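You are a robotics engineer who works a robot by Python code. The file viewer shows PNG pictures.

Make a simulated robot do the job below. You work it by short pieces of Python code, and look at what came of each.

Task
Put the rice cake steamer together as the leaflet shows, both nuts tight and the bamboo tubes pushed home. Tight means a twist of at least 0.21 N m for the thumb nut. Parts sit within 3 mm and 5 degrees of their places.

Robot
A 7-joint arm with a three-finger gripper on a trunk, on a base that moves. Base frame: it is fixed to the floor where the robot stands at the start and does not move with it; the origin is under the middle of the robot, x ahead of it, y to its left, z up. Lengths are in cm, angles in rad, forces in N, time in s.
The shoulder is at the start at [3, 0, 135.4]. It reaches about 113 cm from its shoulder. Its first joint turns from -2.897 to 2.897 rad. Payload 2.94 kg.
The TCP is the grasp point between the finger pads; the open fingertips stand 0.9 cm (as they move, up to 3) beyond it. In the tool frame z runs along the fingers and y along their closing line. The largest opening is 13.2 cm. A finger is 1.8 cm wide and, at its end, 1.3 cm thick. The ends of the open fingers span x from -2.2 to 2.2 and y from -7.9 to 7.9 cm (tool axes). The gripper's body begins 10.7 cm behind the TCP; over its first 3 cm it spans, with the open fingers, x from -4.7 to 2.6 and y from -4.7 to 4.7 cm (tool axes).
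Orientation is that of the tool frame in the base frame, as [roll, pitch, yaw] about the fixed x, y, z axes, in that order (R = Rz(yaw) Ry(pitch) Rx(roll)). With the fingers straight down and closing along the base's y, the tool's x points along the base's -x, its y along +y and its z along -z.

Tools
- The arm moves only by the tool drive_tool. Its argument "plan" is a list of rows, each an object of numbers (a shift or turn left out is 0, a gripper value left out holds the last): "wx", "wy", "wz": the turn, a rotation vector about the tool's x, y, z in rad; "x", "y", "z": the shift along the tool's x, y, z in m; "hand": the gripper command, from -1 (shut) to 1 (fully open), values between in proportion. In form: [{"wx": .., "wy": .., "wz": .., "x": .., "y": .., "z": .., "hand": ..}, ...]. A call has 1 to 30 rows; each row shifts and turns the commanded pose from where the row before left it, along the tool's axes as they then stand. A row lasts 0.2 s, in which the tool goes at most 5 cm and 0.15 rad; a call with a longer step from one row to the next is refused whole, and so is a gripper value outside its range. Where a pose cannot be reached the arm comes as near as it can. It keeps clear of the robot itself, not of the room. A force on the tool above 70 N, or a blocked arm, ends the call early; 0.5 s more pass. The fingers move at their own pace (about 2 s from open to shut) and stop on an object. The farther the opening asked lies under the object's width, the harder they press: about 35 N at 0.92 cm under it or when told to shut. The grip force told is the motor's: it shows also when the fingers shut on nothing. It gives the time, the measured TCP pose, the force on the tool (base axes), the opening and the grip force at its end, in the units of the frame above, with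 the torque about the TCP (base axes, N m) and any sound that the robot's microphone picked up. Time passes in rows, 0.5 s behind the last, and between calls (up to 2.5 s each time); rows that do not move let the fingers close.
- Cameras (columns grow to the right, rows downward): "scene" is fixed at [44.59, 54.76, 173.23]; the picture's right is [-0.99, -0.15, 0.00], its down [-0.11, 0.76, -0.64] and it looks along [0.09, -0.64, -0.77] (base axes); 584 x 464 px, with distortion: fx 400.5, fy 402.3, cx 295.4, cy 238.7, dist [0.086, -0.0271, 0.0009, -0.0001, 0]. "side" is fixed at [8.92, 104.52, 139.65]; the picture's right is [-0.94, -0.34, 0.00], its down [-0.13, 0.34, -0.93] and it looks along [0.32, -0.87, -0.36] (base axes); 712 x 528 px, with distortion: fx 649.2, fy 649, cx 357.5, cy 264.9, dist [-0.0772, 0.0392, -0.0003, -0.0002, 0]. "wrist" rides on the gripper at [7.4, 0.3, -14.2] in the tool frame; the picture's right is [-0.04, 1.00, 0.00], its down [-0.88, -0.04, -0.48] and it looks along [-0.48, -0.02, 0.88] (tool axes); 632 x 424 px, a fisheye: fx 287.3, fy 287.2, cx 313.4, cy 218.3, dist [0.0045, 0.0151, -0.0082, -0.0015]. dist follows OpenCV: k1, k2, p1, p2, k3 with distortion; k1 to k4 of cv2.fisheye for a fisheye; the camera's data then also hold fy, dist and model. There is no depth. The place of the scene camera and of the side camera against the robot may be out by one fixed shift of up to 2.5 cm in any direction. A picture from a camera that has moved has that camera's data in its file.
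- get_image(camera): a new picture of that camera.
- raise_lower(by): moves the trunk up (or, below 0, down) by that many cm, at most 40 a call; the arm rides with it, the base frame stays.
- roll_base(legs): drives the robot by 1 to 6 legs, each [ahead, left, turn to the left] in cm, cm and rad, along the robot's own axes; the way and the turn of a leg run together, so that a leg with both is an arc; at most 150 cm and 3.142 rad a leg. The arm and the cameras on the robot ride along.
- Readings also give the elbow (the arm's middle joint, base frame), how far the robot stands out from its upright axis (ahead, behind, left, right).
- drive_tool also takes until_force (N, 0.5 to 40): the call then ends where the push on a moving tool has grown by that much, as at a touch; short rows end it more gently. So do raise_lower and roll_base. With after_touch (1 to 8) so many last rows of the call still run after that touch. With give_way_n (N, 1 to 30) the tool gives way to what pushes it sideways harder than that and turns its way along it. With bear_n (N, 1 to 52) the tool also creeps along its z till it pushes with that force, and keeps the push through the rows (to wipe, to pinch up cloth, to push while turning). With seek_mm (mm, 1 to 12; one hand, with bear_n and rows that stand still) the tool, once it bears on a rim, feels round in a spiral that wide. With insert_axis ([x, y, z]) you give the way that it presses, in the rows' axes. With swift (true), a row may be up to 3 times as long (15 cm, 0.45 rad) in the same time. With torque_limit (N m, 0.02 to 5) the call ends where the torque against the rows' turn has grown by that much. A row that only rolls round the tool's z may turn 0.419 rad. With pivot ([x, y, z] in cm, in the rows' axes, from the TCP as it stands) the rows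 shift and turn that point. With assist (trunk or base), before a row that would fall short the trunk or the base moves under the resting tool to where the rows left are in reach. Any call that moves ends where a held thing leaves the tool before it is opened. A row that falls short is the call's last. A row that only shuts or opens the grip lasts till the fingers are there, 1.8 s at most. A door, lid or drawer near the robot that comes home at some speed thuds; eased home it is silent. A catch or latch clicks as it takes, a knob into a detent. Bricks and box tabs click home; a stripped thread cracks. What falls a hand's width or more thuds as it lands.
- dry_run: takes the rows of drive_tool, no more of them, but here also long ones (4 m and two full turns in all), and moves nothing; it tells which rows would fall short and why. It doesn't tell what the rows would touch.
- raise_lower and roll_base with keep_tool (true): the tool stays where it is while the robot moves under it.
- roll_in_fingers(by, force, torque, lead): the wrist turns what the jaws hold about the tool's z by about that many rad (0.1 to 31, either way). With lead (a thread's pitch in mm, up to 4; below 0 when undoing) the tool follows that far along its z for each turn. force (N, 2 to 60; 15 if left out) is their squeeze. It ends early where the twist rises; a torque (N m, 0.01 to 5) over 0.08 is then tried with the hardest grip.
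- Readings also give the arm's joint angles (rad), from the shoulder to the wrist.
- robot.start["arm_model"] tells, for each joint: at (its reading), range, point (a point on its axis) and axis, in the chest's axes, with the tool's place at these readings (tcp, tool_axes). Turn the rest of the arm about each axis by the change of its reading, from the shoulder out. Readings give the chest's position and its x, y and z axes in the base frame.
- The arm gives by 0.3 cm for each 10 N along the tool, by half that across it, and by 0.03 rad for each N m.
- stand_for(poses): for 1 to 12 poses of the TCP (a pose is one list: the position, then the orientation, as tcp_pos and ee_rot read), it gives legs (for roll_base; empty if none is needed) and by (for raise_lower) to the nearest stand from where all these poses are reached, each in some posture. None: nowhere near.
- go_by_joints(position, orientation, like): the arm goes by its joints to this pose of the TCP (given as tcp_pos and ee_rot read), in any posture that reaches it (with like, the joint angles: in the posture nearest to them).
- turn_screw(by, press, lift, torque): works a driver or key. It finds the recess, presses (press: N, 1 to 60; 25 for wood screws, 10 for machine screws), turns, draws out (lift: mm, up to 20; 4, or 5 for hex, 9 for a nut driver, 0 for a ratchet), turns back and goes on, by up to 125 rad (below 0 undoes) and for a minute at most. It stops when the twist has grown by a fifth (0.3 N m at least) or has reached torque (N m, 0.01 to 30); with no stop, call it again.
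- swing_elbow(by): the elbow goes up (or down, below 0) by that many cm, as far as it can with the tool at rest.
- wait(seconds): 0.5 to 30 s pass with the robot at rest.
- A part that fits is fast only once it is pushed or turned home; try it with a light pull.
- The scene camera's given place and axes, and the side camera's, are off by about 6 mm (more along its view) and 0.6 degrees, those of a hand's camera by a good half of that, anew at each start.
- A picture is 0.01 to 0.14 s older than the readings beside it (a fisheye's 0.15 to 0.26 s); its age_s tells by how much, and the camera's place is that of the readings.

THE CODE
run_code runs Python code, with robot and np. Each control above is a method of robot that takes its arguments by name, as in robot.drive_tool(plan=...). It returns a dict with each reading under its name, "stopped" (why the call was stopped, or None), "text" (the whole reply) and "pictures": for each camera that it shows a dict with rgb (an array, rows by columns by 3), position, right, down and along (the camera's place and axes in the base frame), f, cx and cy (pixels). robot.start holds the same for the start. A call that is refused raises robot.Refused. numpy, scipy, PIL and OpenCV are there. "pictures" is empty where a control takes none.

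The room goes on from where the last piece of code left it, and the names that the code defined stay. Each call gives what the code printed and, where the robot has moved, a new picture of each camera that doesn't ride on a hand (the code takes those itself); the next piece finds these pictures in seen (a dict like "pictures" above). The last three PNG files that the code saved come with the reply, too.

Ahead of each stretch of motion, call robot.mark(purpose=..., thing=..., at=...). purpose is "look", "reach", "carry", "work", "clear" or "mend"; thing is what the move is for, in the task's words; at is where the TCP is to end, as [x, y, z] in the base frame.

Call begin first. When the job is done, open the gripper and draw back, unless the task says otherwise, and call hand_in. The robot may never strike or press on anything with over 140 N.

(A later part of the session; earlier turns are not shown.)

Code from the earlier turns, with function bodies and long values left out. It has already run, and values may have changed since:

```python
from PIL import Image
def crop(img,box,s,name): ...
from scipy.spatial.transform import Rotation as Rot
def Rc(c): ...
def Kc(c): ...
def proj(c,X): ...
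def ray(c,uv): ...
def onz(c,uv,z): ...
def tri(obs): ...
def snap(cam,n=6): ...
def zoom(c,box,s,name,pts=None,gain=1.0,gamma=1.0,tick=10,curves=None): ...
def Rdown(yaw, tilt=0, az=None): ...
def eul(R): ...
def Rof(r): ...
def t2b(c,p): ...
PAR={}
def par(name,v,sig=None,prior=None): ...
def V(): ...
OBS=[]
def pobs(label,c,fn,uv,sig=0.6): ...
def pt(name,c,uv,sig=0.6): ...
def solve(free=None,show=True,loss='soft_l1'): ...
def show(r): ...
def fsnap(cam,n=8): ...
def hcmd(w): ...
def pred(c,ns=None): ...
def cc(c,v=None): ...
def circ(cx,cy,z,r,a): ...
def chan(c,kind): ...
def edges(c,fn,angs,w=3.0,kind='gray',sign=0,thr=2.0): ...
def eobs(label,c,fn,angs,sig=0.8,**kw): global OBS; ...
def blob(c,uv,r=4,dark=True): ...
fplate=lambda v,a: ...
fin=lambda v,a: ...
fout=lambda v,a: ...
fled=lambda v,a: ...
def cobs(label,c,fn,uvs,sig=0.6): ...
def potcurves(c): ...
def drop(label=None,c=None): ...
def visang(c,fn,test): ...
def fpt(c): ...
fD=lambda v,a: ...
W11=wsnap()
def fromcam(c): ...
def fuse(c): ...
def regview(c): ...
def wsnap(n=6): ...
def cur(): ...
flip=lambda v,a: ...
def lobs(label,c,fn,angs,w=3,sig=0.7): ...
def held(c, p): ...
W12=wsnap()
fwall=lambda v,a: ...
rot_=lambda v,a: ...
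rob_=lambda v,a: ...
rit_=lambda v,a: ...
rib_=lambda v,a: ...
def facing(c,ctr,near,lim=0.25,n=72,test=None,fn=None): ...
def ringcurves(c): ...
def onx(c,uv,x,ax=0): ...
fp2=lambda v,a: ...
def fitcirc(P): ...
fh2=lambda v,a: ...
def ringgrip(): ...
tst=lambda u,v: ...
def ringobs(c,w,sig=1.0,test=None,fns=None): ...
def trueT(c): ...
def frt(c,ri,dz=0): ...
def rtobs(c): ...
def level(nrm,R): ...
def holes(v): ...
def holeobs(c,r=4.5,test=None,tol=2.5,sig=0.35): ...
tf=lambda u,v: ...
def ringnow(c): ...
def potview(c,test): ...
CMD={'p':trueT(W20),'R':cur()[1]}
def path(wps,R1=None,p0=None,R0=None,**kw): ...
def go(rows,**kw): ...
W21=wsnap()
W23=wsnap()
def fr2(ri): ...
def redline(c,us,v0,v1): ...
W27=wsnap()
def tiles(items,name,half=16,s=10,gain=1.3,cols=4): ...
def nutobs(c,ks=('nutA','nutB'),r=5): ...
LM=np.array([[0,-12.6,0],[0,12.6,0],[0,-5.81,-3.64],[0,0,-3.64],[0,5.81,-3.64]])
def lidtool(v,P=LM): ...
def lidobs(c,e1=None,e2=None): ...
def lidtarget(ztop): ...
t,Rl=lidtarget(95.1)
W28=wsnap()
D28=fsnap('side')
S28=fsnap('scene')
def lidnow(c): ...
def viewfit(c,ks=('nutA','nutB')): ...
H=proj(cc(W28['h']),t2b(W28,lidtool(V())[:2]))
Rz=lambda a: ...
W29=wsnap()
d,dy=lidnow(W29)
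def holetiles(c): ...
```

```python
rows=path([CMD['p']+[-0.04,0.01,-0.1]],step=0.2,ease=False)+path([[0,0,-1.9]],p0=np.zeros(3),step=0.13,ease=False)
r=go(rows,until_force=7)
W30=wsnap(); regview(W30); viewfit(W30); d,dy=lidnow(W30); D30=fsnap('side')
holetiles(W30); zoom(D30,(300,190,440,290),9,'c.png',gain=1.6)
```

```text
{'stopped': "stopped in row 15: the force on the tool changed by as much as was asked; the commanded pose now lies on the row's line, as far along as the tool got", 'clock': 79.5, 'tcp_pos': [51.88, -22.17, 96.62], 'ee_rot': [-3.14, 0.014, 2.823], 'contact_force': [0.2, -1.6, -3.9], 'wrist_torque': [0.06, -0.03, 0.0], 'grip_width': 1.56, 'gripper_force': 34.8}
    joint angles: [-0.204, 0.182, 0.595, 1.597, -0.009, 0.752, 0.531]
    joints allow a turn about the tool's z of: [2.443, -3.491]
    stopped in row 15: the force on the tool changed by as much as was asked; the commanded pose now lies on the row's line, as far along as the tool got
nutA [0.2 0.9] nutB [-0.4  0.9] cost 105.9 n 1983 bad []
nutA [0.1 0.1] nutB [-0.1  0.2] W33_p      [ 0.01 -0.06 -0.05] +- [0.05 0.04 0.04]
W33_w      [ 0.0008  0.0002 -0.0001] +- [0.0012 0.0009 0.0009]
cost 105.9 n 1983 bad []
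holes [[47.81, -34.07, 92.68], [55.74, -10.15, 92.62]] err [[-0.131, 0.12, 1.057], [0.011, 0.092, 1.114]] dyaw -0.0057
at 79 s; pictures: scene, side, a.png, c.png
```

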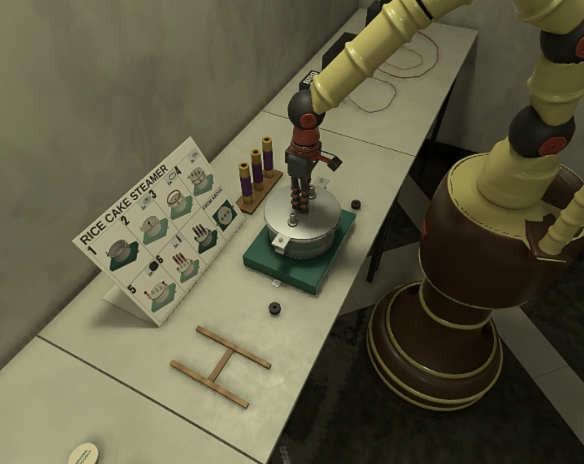

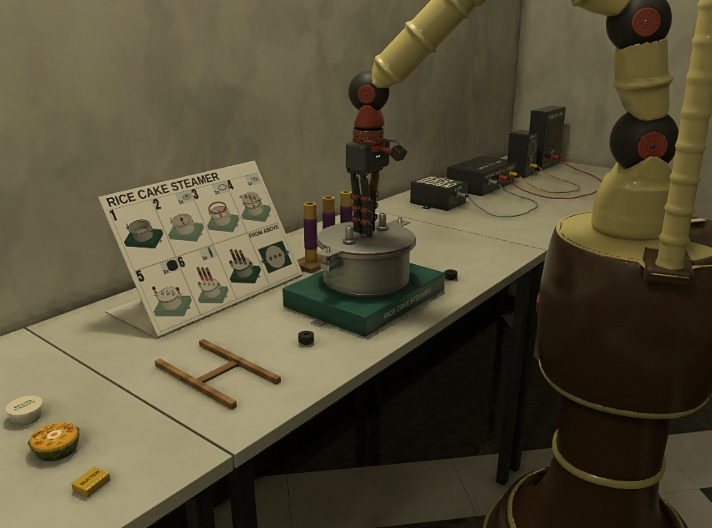

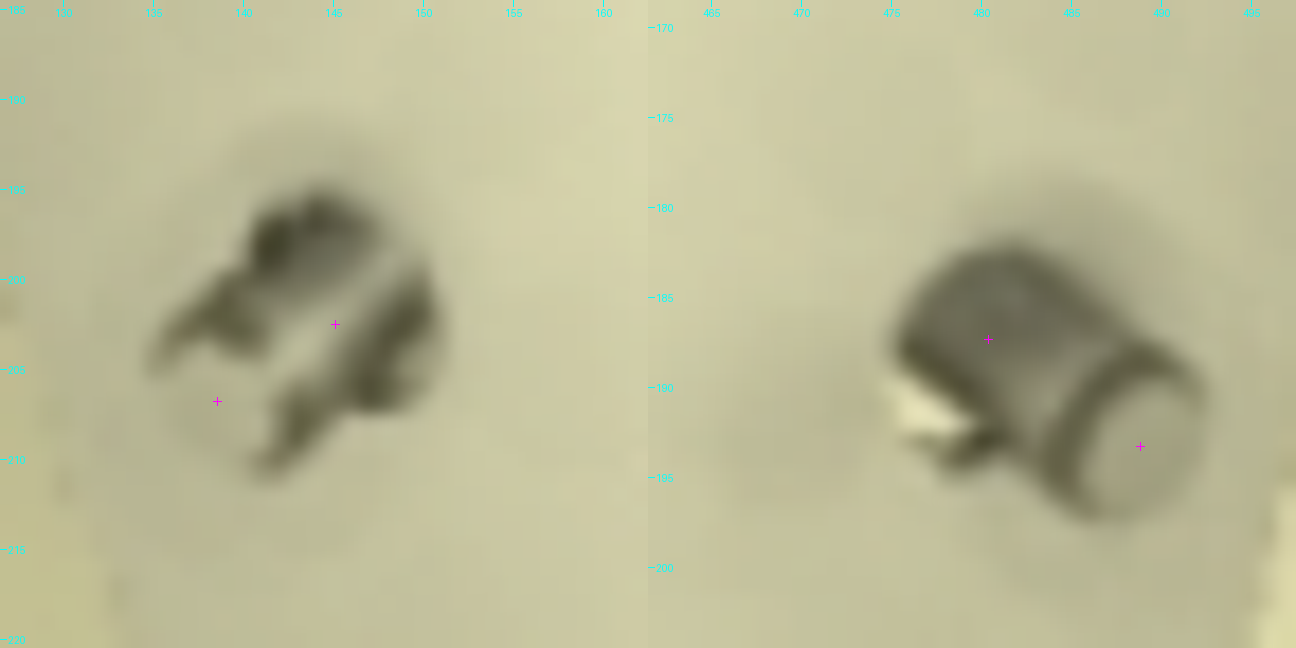

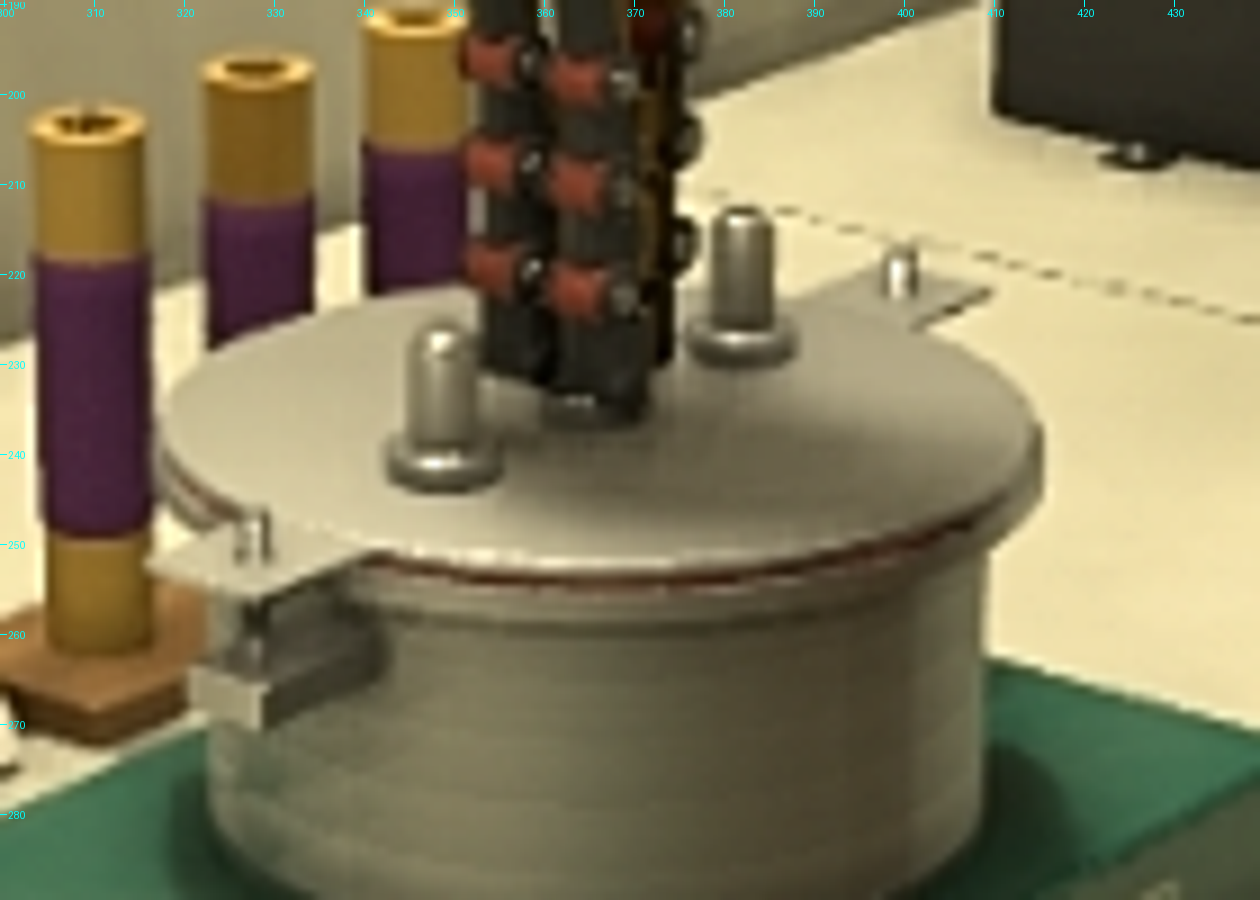

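```python
robot.mark(purpose='clear',thing='lid',at=[49.5,-25,103.5])
p=CMD['p']
r=go([dict(z=0.0004),dict(hand=hcmd(3.6))]+path([p+[0,0,5.2],[49.5,-25,103.5]],Rdown(-0.25),step=2.5,blend=2))
W31=wsnap(); regview(W31); viewfit(W31); D31=fsnap('side'); S31=fsnap('scene')
N0=held(W30,lidtool(V())[2:])
for i in range(3): par(f'N{i}',N0[i])
zoom(W31,(100,30,560,330),3,'a.png',pts=pred(W31,['N0','N1','N2','studA','studB','nutA','nutB']),gain=1.1,tick=20)
zoom(D31,(300,190,440,290),9,'c.png',gain=1.6,pts=pred(D31,['N0','N1','N2','studA','studB']))
```

```text
{'stopped': None, 'clock': 82.0, 'tcp_pos': [49.14, -25.09, 103.55], 'ee_rot': [3.138, 0.001, 2.888], 'contact_force': [-0.5, 0.2, -0.8], 'wrist_torque': [-0.01, 0.0, -0.01], 'grip_width': 3.58, 'gripper_force': 0.1}
    joint angles: [-0.155, 0.056, 0.55, 1.663, 0.005, 0.867, 0.403]
    joints allow a turn about the tool's z of: [2.443, -3.316]
   meas-cmd [-0.36 -0.09  0.09] [ 0.0032 -0.0019 -0.0036]
nutA [-3.2  0.1] nutB [-1.3 -1.7] cost 116.3 n 1987 bad [('nutA', 'W34', 0.63)]
nutA [-0.9  0.2] nutB [ 0.1 -0.5] W34_p      [0.19 0.03 0.08] +- [0.09 0.05 0.06]
W34_w      [-0.0009  0.0015  0.0031] +- [0.0011 0.0013 0.0016]
cost 116.3 n 1987 bad [('nutA', 'W34', 0.63)]
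at 82 s; pictures: scene, side, a.png, c.png
```

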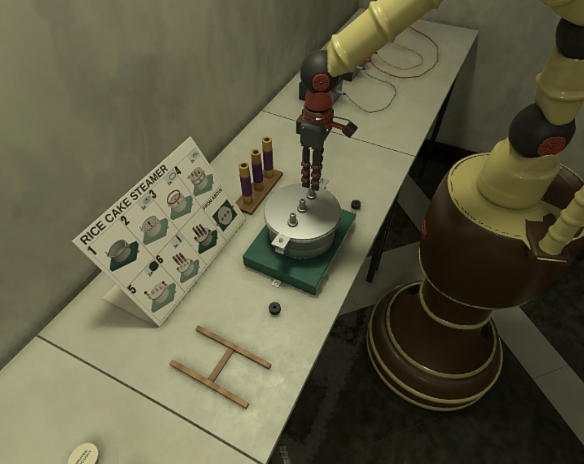

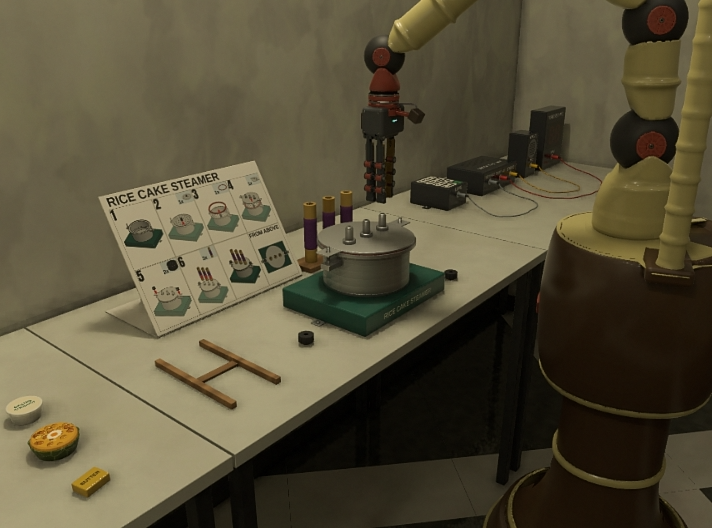

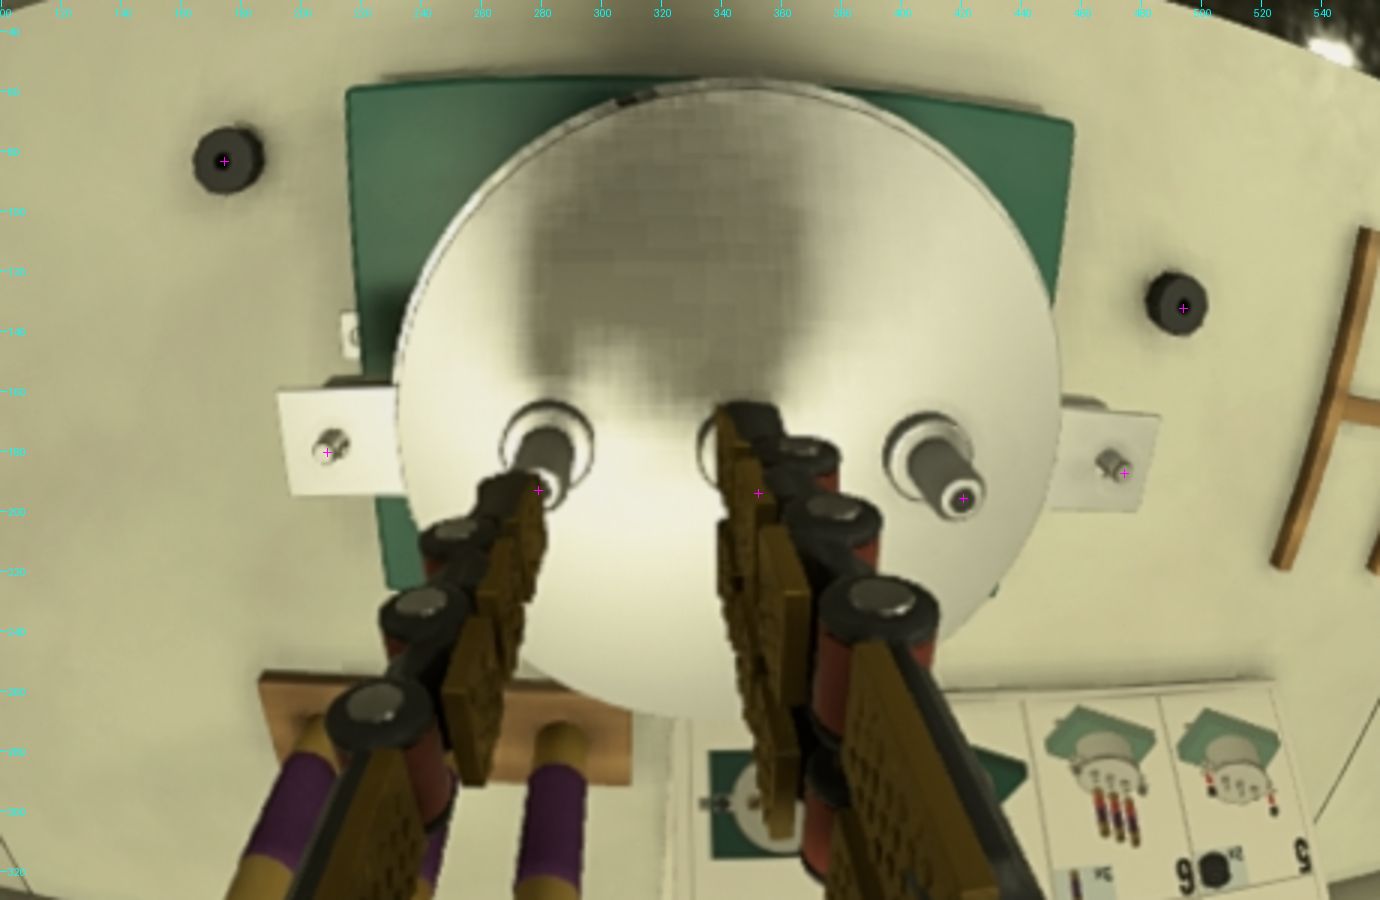

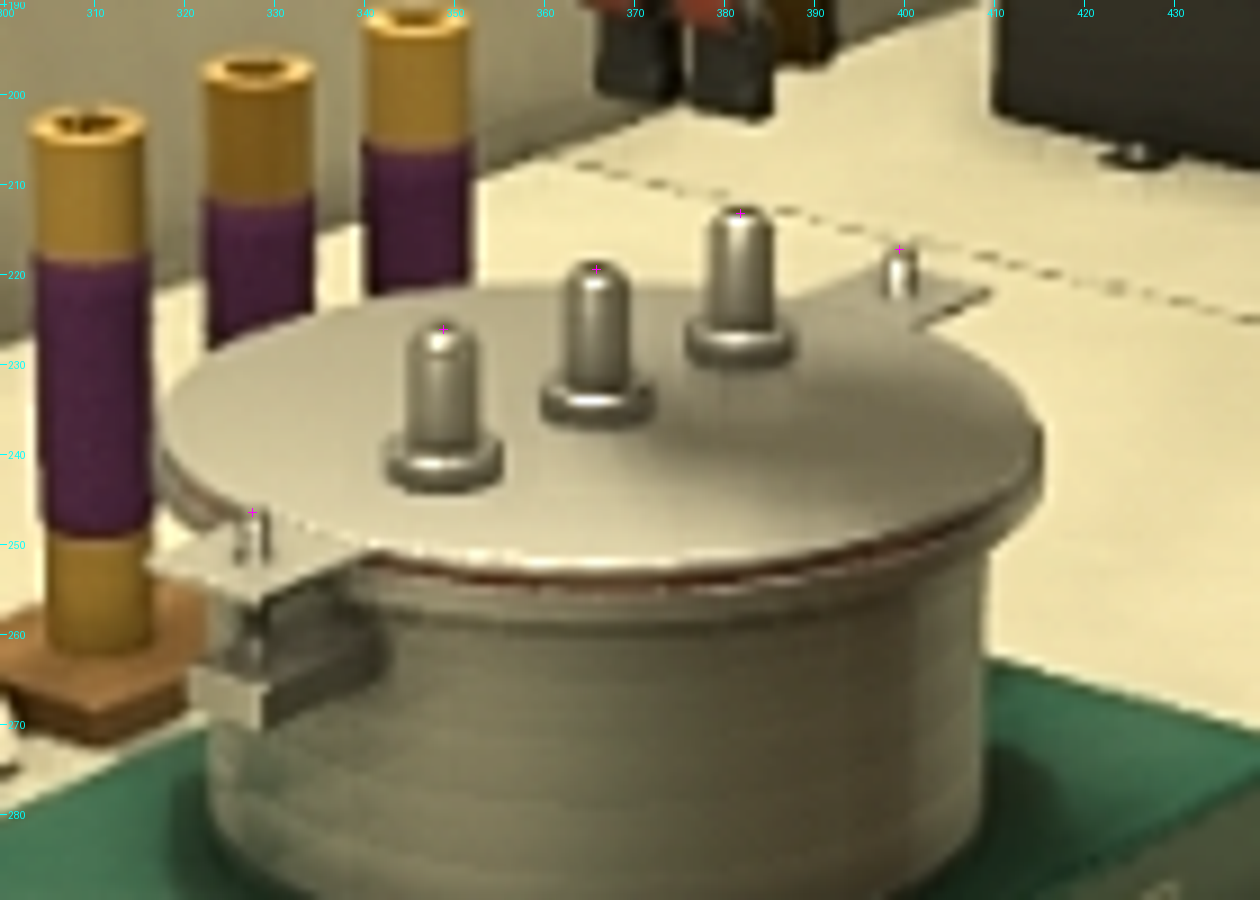

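```python
drop(None,W31)
for i in range(3): PAR[f'N{i}']['sig'][:]=0.06
nA=V()['nutA'].copy()
robot.mark(purpose='reach',thing='thumb nut',at=[float(nA[0]),float(nA[1]),81.2])
r=go(path([[38,-37.5,102.5],[nA[0],nA[1],92],[nA[0],nA[1],85.5]],Rdown(0.55),step=4,blend=6,hand=hcmd(5.2),rspan=(0,0.85))+[dict()])
W32=wsnap(); regview(W32); viewfit(W32,('nutA',)) 
print(trueT(W32)-CMD['p'],V()['nutA'])
zoom(W32,(200,80,460,330),4,'a.png',pts=pred(W32,['nutA']),gain=1.3,tick=20)
```

```text
{'stopped': None, 'clock': 84.6, 'tcp_pos': [35.93, -39.93, 85.48], 'ee_rot': [-3.141, 0.0, -2.597], 'contact_force': [0.8, -0.4, 0.3], 'wrist_torque': [-0.01, 0.03, 0.01], 'grip_width': 5.18, 'gripper_force': 0.1}
    joint angles: [0.173, 0.014, 0.838, 1.923, 0.002, 0.363, -0.719]
    joints allow a turn about the tool's z of: [3.665, -2.269]
   meas-cmd [-0.32 -0.11 -0.02] [-0.0005 -0.0003 -0.0054]
nutA [-0.3 -0.7] cost 105.3 n 1985 bad []
nutA [-0.  -0.1] W35_p      [0.02 0.04 0.  ] +- [0.03 0.03 0.06]
W35_w      [-0.0003  0.0001  0.    ] +- [0.0011 0.0011 0.0012]
cost 105.3 n 1985 bad []
[-0.19039079 -0.06448195 -0.02470737] [ 36.2506793  -39.81530196  79.63727842]
at 85 s; pictures: scene, side, a.png
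```

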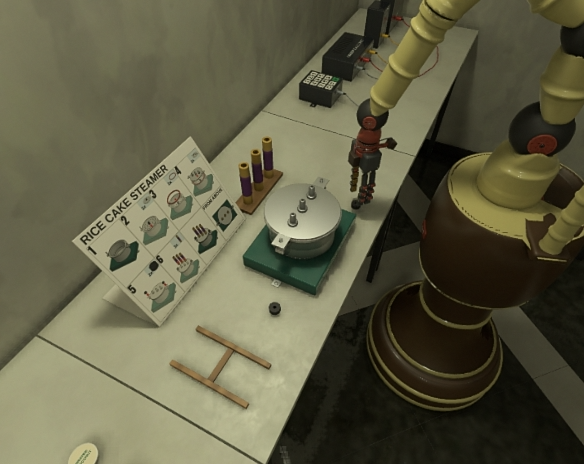

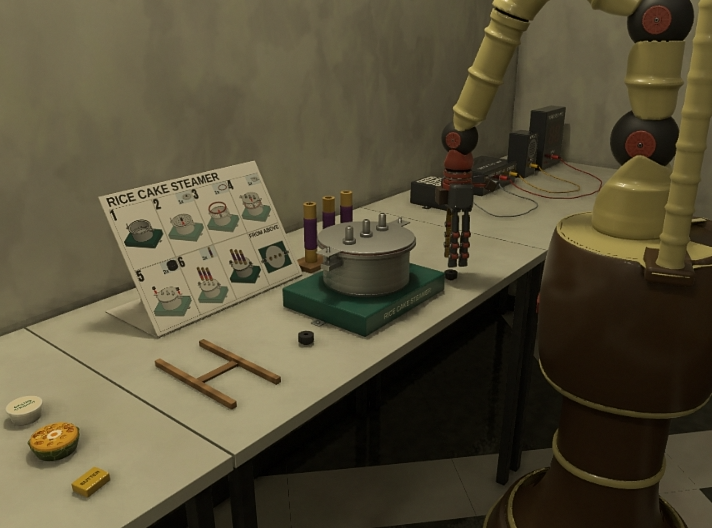

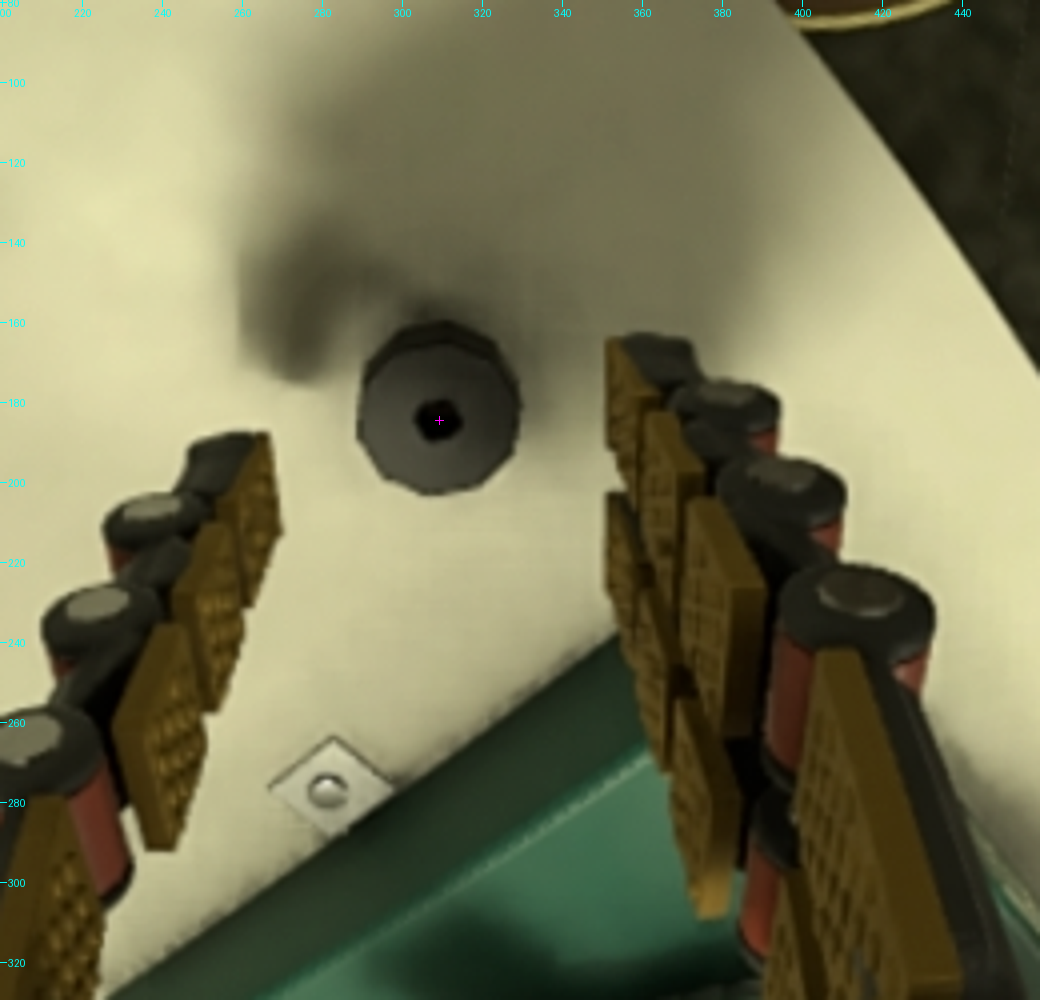

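```python
CMD['p']=CMD['p']+[-0.15,-0.04,0]
r=go(path([[nA[0],nA[1],83.5],[nA[0],nA[1],81.15]],step=1.4,blend=1)+[dict()])
W33=wsnap(); regview(W33); viewfit(W33,('nutA',)); print(trueT(W33)-np.r_[nA[:2],81.15])
r=go([dict(hand=-1.0),dict()])
W34=wsnap()
zoom(W33,(240,140,400,290),5,'a.png',pts=pred(W33,['nutA']),gain=1.8,tick=20)
zoom(W34,(240,140,400,290),5,'b.png',pts=proj(cc(W34['h']),t2b(W34,[[0,0,1.5]])),gain=1.8,tick=20)
```

```text
{'stopped': None, 'clock': 86.0, 'tcp_pos': [36.06, -39.66, 81.02], 'ee_rot': [-3.139, 0.0, -2.597], 'contact_force': [-0.2, 0.2, -1.1], 'wrist_torque': [0.02, 0.01, 0.01], 'grip_width': 5.18, 'gripper_force': 0.0}
    joint angles: [0.168, 0.099, 0.888, 1.873, 0.002, 0.276, -0.714]
    joints allow a turn about the tool's z of: [3.665, -2.269]
   meas-cmd [-0.19  0.16 -0.13] [-0.0022 -0.0013 -0.0054]
nutA [ 0.3 -1.7] cost 106.1 n 1987 bad []
nutA [ 0.  -0.1] W36_p      [-0.02  0.09  0.  ] +- [0.03 0.03 0.06]
W36_w      [-0.0005 -0.0001 -0.    ] +- [0.0012 0.0011 0.0012]
cost 106.1 n 1987 bad []
[-0.10833021  0.14805694 -0.05199875]
{'stopped': None, 'clock': 87.4, 'tcp_pos': [35.98, -39.61, 81.11], 'ee_rot': [-3.139, -0.002, -2.597], 'contact_force': [-0.6, -0.2, -0.1], 'wrist_torque': [0.04, 0.0, 0.01], 'grip_width': 2.95, 'gripper_force': 35.1}
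    mean force: [0.0, -0.12, -0.08]
    joint angles: [0.166, 0.098, 0.888, 1.874, -0.003, 0.278, -0.707]
    joints allow a turn about the tool's z of: [3.665, -2.269]
   meas-cmd [-0.27  0.21 -0.04] [-0.0033  0.0004 -0.0054]
at 87 s; pictures: scene, side, a.png, b.png
```

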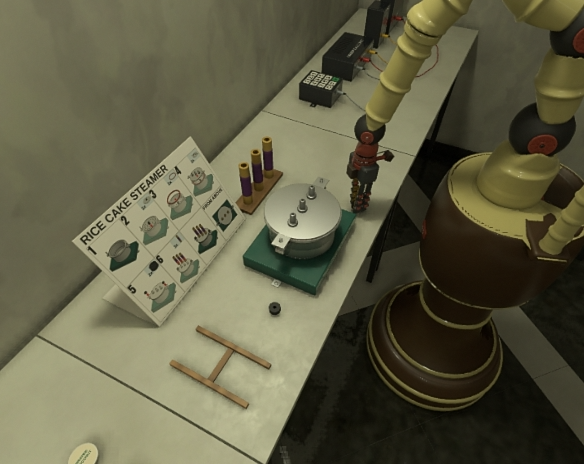

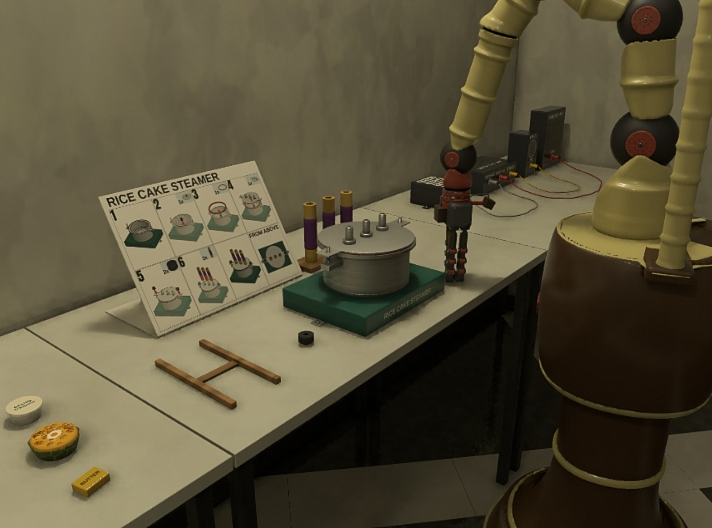

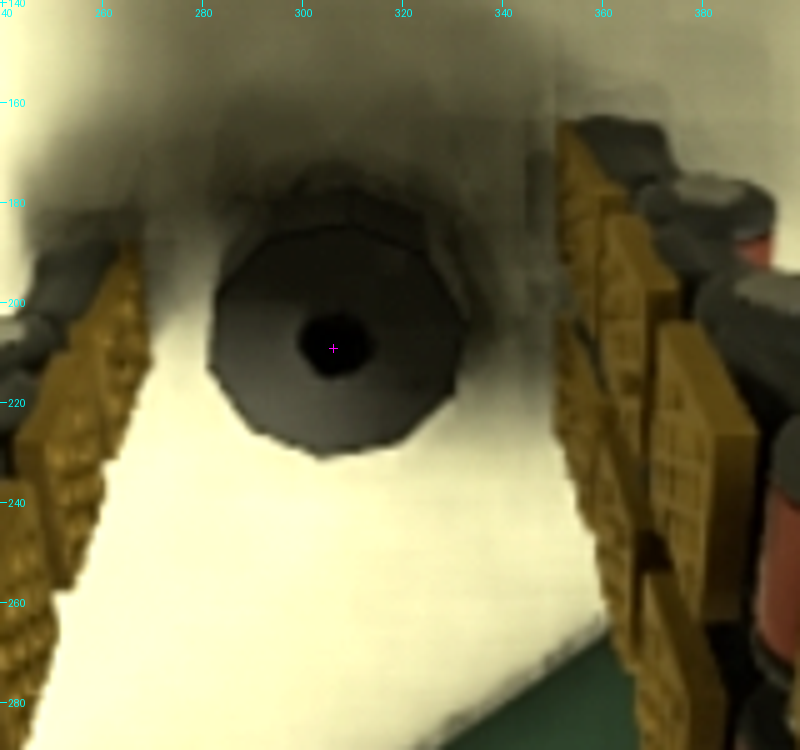

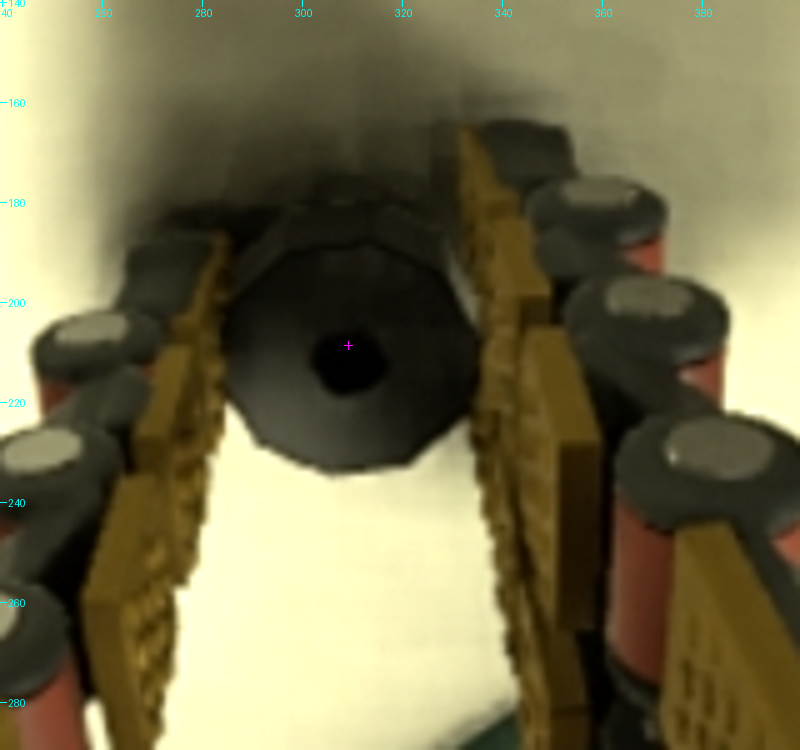

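```python
CMD['p']=CMD['p']+[-0.1,0.08,0]
def nutin(c,z,guess=(309.3,211)):
    b=blob(c,guess,9); b=blob(c,b,9); q=onx(c,b,z,2); print('hole px',np.round(b,1),'in tool',np.round(q,3)); return q
zt=trueT(W33)[2]-nA[2]; qn=nutin(W34,zt); NH=1.85
drop('nutA',W33)
sA=V()['studA'].copy(); Rn=Rdown(1.245)
t=sA+[0,0,0.9]-Rn@(qn+[0,0,NH]); print(t)
robot.mark(purpose='carry',thing='thumb nut',at=[float(x) for x in t-[0,0,0.9]])
r=go(path([[36.8,-39.5,100.5],[t[0],t[1],100.5],t],Rn,step=3,blend=5,rspan=(0.15,0.85))+[dict(),dict()])
W35=wsnap(); regview(W35); D35=fsnap('side'); S35=fsnap('scene')
qn=nutin(W35,zt)
zoom(W35,(120,100,500,400),3,'a.png',pts=pred(W35,['N0','N1','N2','studA','studB','nutB','baseFR','baseBR']),gain=1.2,tick=20)
zoom(D35,(370,185,430,240),16,'c.png',gain=1.6)
```

```text
hole px [309.7 211.6] in tool [-0.181  0.017  1.461]
[ 47.6363104  -34.12542132  97.94384475]
{'stopped': None, 'clock': 90.5, 'tcp_pos': [47.59, -34.09, 97.99], 'ee_rot': [3.14, 0.0, -1.901], 'contact_force': [-0.1, 0.6, -0.7], 'wrist_torque': [0.01, 0.01, -0.02], 'grip_width': 2.95, 'gripper_force': 35.0}
    mean force: [0.24, 0.07, -0.74]
    joint angles: [0.017, 0.065, 0.613, 1.728, 0.002, 0.737, -1.262]
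    joints allow a turn about the tool's z of: [4.189, -1.745]
   meas-cmd [-0.05  0.04  0.05] [ 0.0005  0.0015 -0.0044]
hole px [309.2 212.8] in tool [-0.261 -0.013  1.461]
at 91 s; pictures: scene, side, a.png, c.png
```

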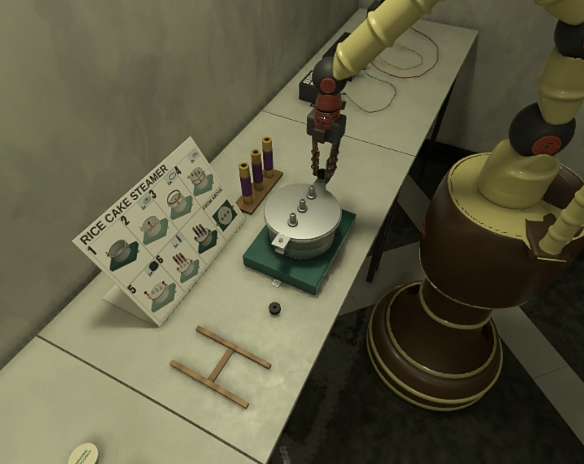

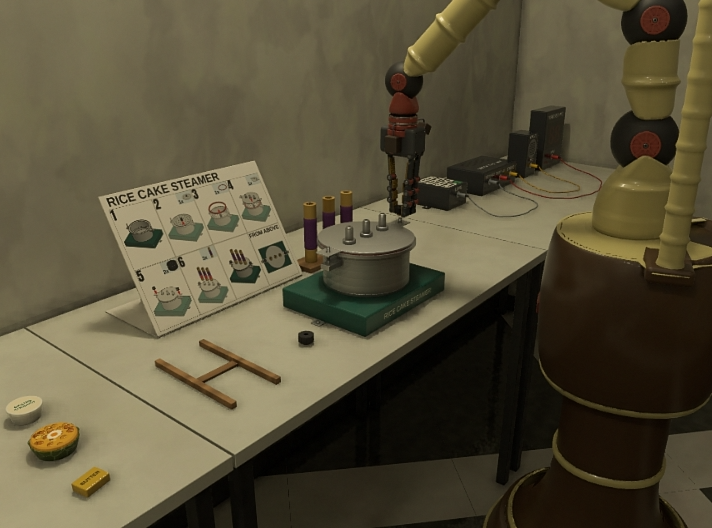

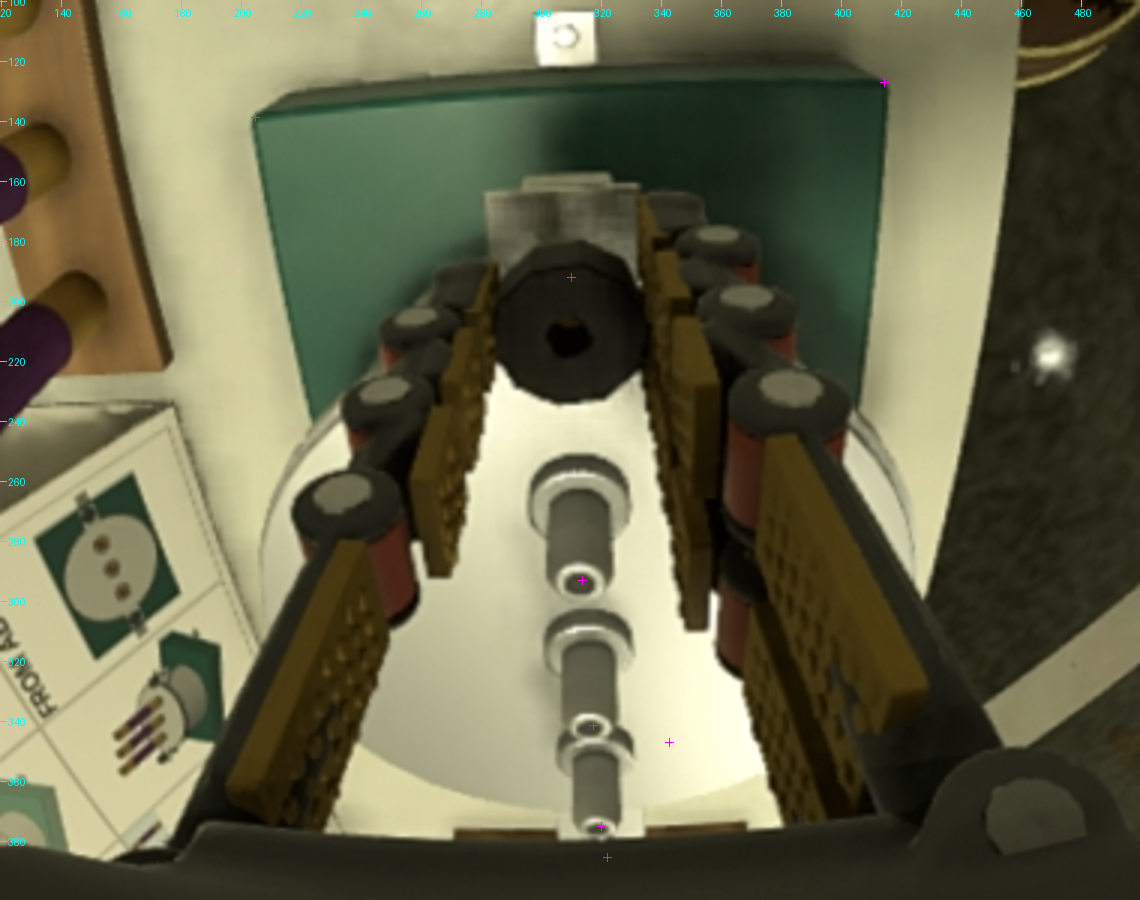

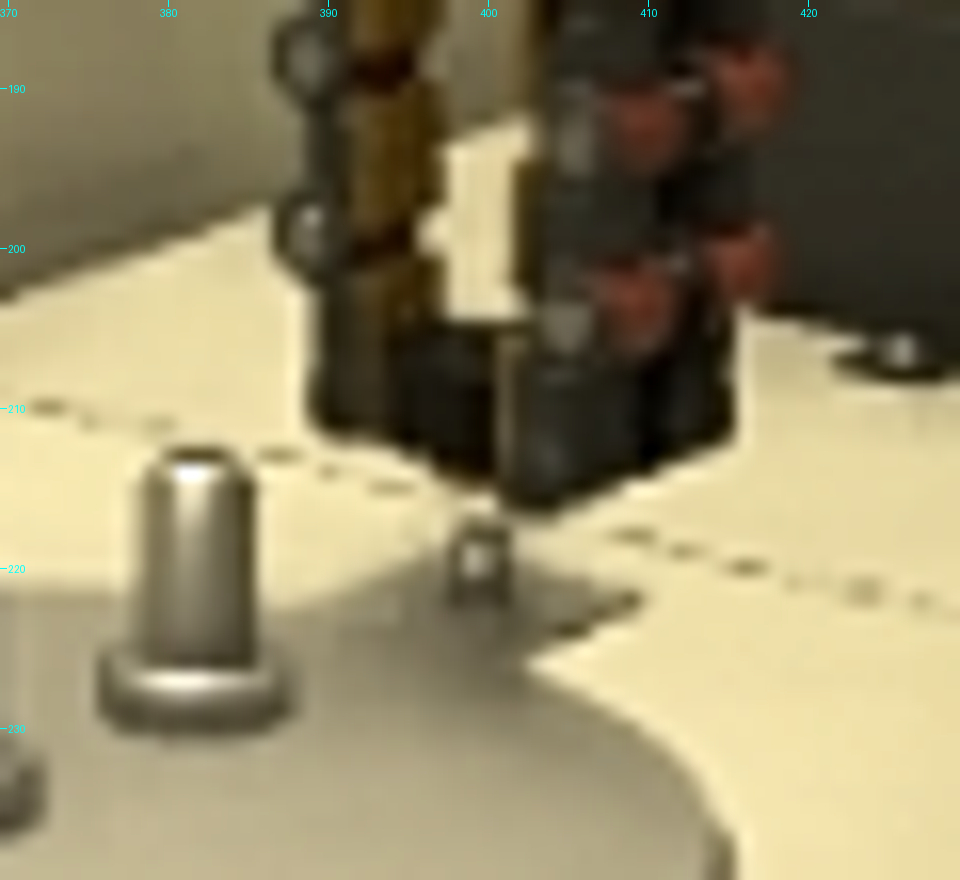

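```python
tiles([(W35,pred(W35,[k])[0],k) for k in('N0','N1','N2','baseFR','baseBR','screwR')],'a.png',half=12,s=16,gain=1.1,cols=3)
zoom(W35,(275,155,345,240),12,'b.png',gain=3.5,gamma=.8,tick=5)
```

```text
at 91 s; pictures: t.png, a.png, b.png
```

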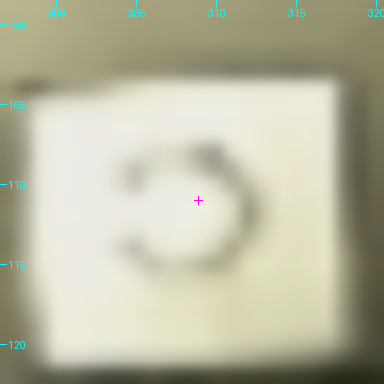

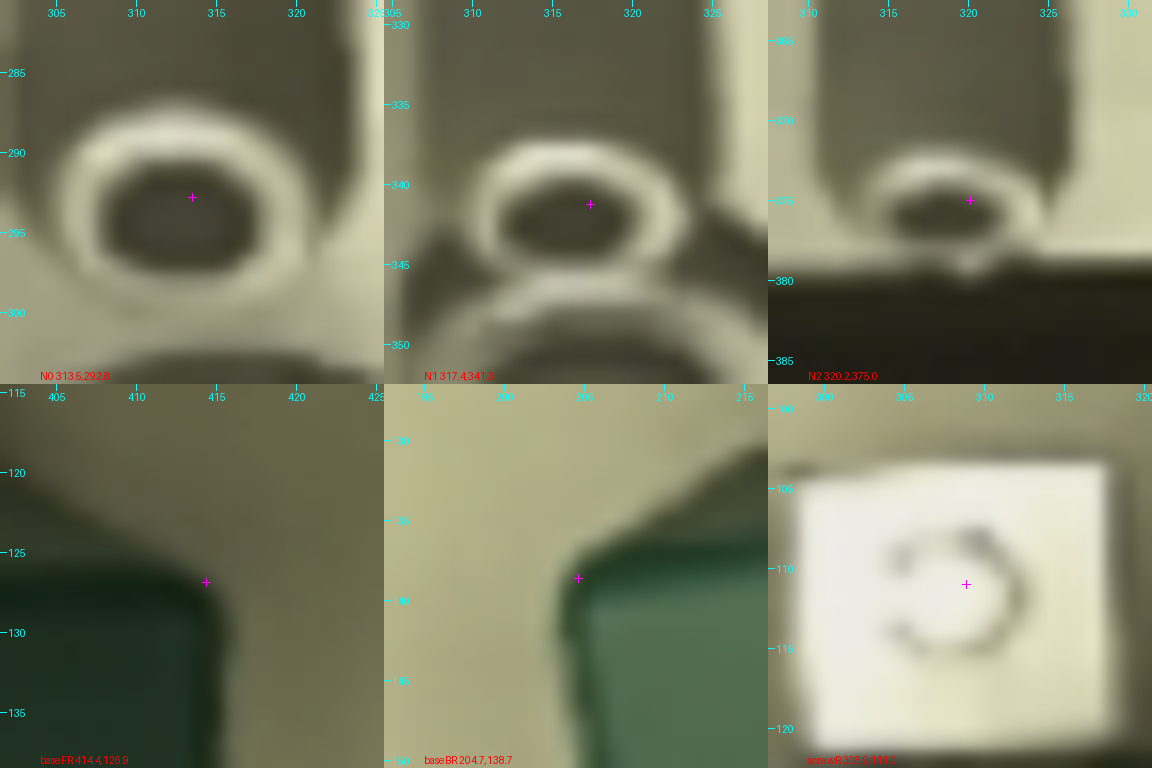

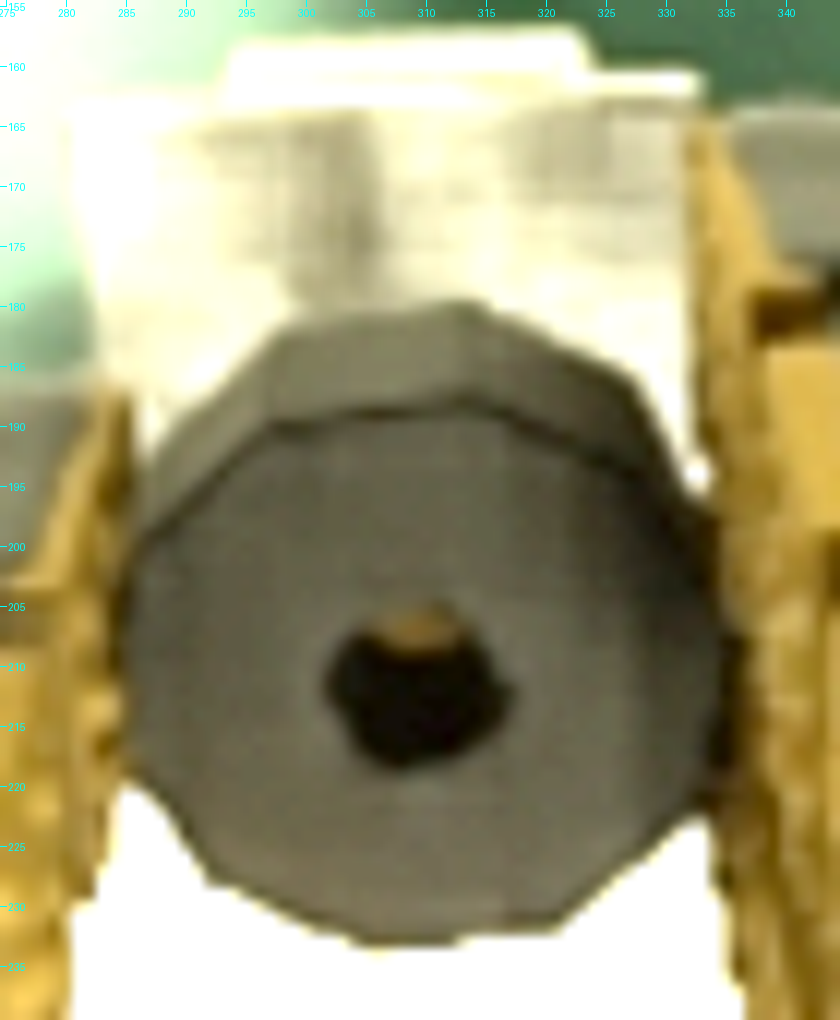

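```python
for i in range(3): PAR[f'N{i}']['sig'][:]=0.035
for k,u in dict(N0=(312.7,294),N1=(315.9,342.4),N2=(318.7,375.9)).items(): pt(k,W35,u,0.35)
pt('screwR',W35,(308,111.5),0.8)
solve(free=[W35['id']+'_p',W35['id']+'_w','N0','N1','N2','screwR'])
qn=onx(W35,(309.3,211.7),zt,2); NH=1.8
nb=held(W35,qn+[0,0,NH])[0]; e=sA-nb; print(qn,nb,e,trueT(W35)-CMD['p'])
rows=path([CMD['p']+[e[0]*0.7,e[1]*0.7,-0.4]],step=0.2,ease=False)+path([[0,0,-1.6]],p0=np.zeros(3),step=0.12,ease=False)
r=go(rows,until_force=4)
W36=wsnap(); regview(W36); D36=fsnap('side')
def nozfit(c,ks=('N0','N1','N2'),r=5):
    for k in ks:
        u=pred(c,[k])[0]; b=blob(c,u,r); drop(k,c); pt(k,c,b,0.4); print(k,np.round(b-u,1),end=' ')
    solve(free=[c['id']+'_p',c['id']+'_w'],show=False)
nozfit(W36,('N0','N1'),r=6)
print(held(W36,qn+[0,0,NH])[0]-sA)
zoom(W36,(240,150,400,400),4,'a.png',pts=pred(W36,['N0','N1','N2','studA']),gain=1.6,tick=20)
zoom(D36,(370,185,430,240),16,'c.png',gain=1.6)
```

```text
W38_p      [ 0.07 -0.06  0.02] +- [0.04 0.04 0.06]
W38_w      [ 0.0006  0.0008 -0.0005] +- [0.0011 0.0012 0.0012]
N0         [ 49.92 -27.6   96.31] +- [0.03 0.03 0.03]
N1         [ 51.79 -22.1   96.3 ] +- [0.03 0.03 0.03]
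N2         [ 53.62 -16.59  96.28] +- [0.03 0.03 0.03]
screwR     [ 46.56 -37.35  77.99] +- [0.08 0.09 0.18]
cost 107.6 n 2005 bad []
[-0.18570707 -0.00489538  1.46072283] [ 47.63252727 -33.87725103  94.60872885] [ 0.04555598 -0.07115777 -0.87560693] [-0.06036907  0.07300072 -0.07429727]
{'stopped': "stopped in row 14: the force on the tool changed by as much as was asked; the commanded pose now lies on the row's line, as far along as the tool got", 'clock': 93.9, 'tcp_pos': [47.63, -34.11, 96.45], 'ee_rot': [3.138, -0.002, -1.901], 'contact_force': [-1.5, 1.2, 0.2], 'wrist_torque': [-0.05, 0.02, 0.03], 'grip_width': 2.95, 'gripper_force': 34.5}
    joint angles: [0.019, 0.084, 0.627, 1.723, 0.002, 0.71, -1.264]
    joints allow a turn about the tool's z of: [4.189, -1.745]
    stopped in row 14: the force on the tool changed by as much as was asked; the commanded pose now lies on the row's line, as far along as the tool got
N0 [-0.2  1.2] N1 [-0.  3.] cost 112.2 n 1997 bad [('N1', 'W39', 1.11)]
[ 0.00398659 -0.02800334 -0.65096597]
at 94 s; pictures: scene, side, a.png, c.png
```

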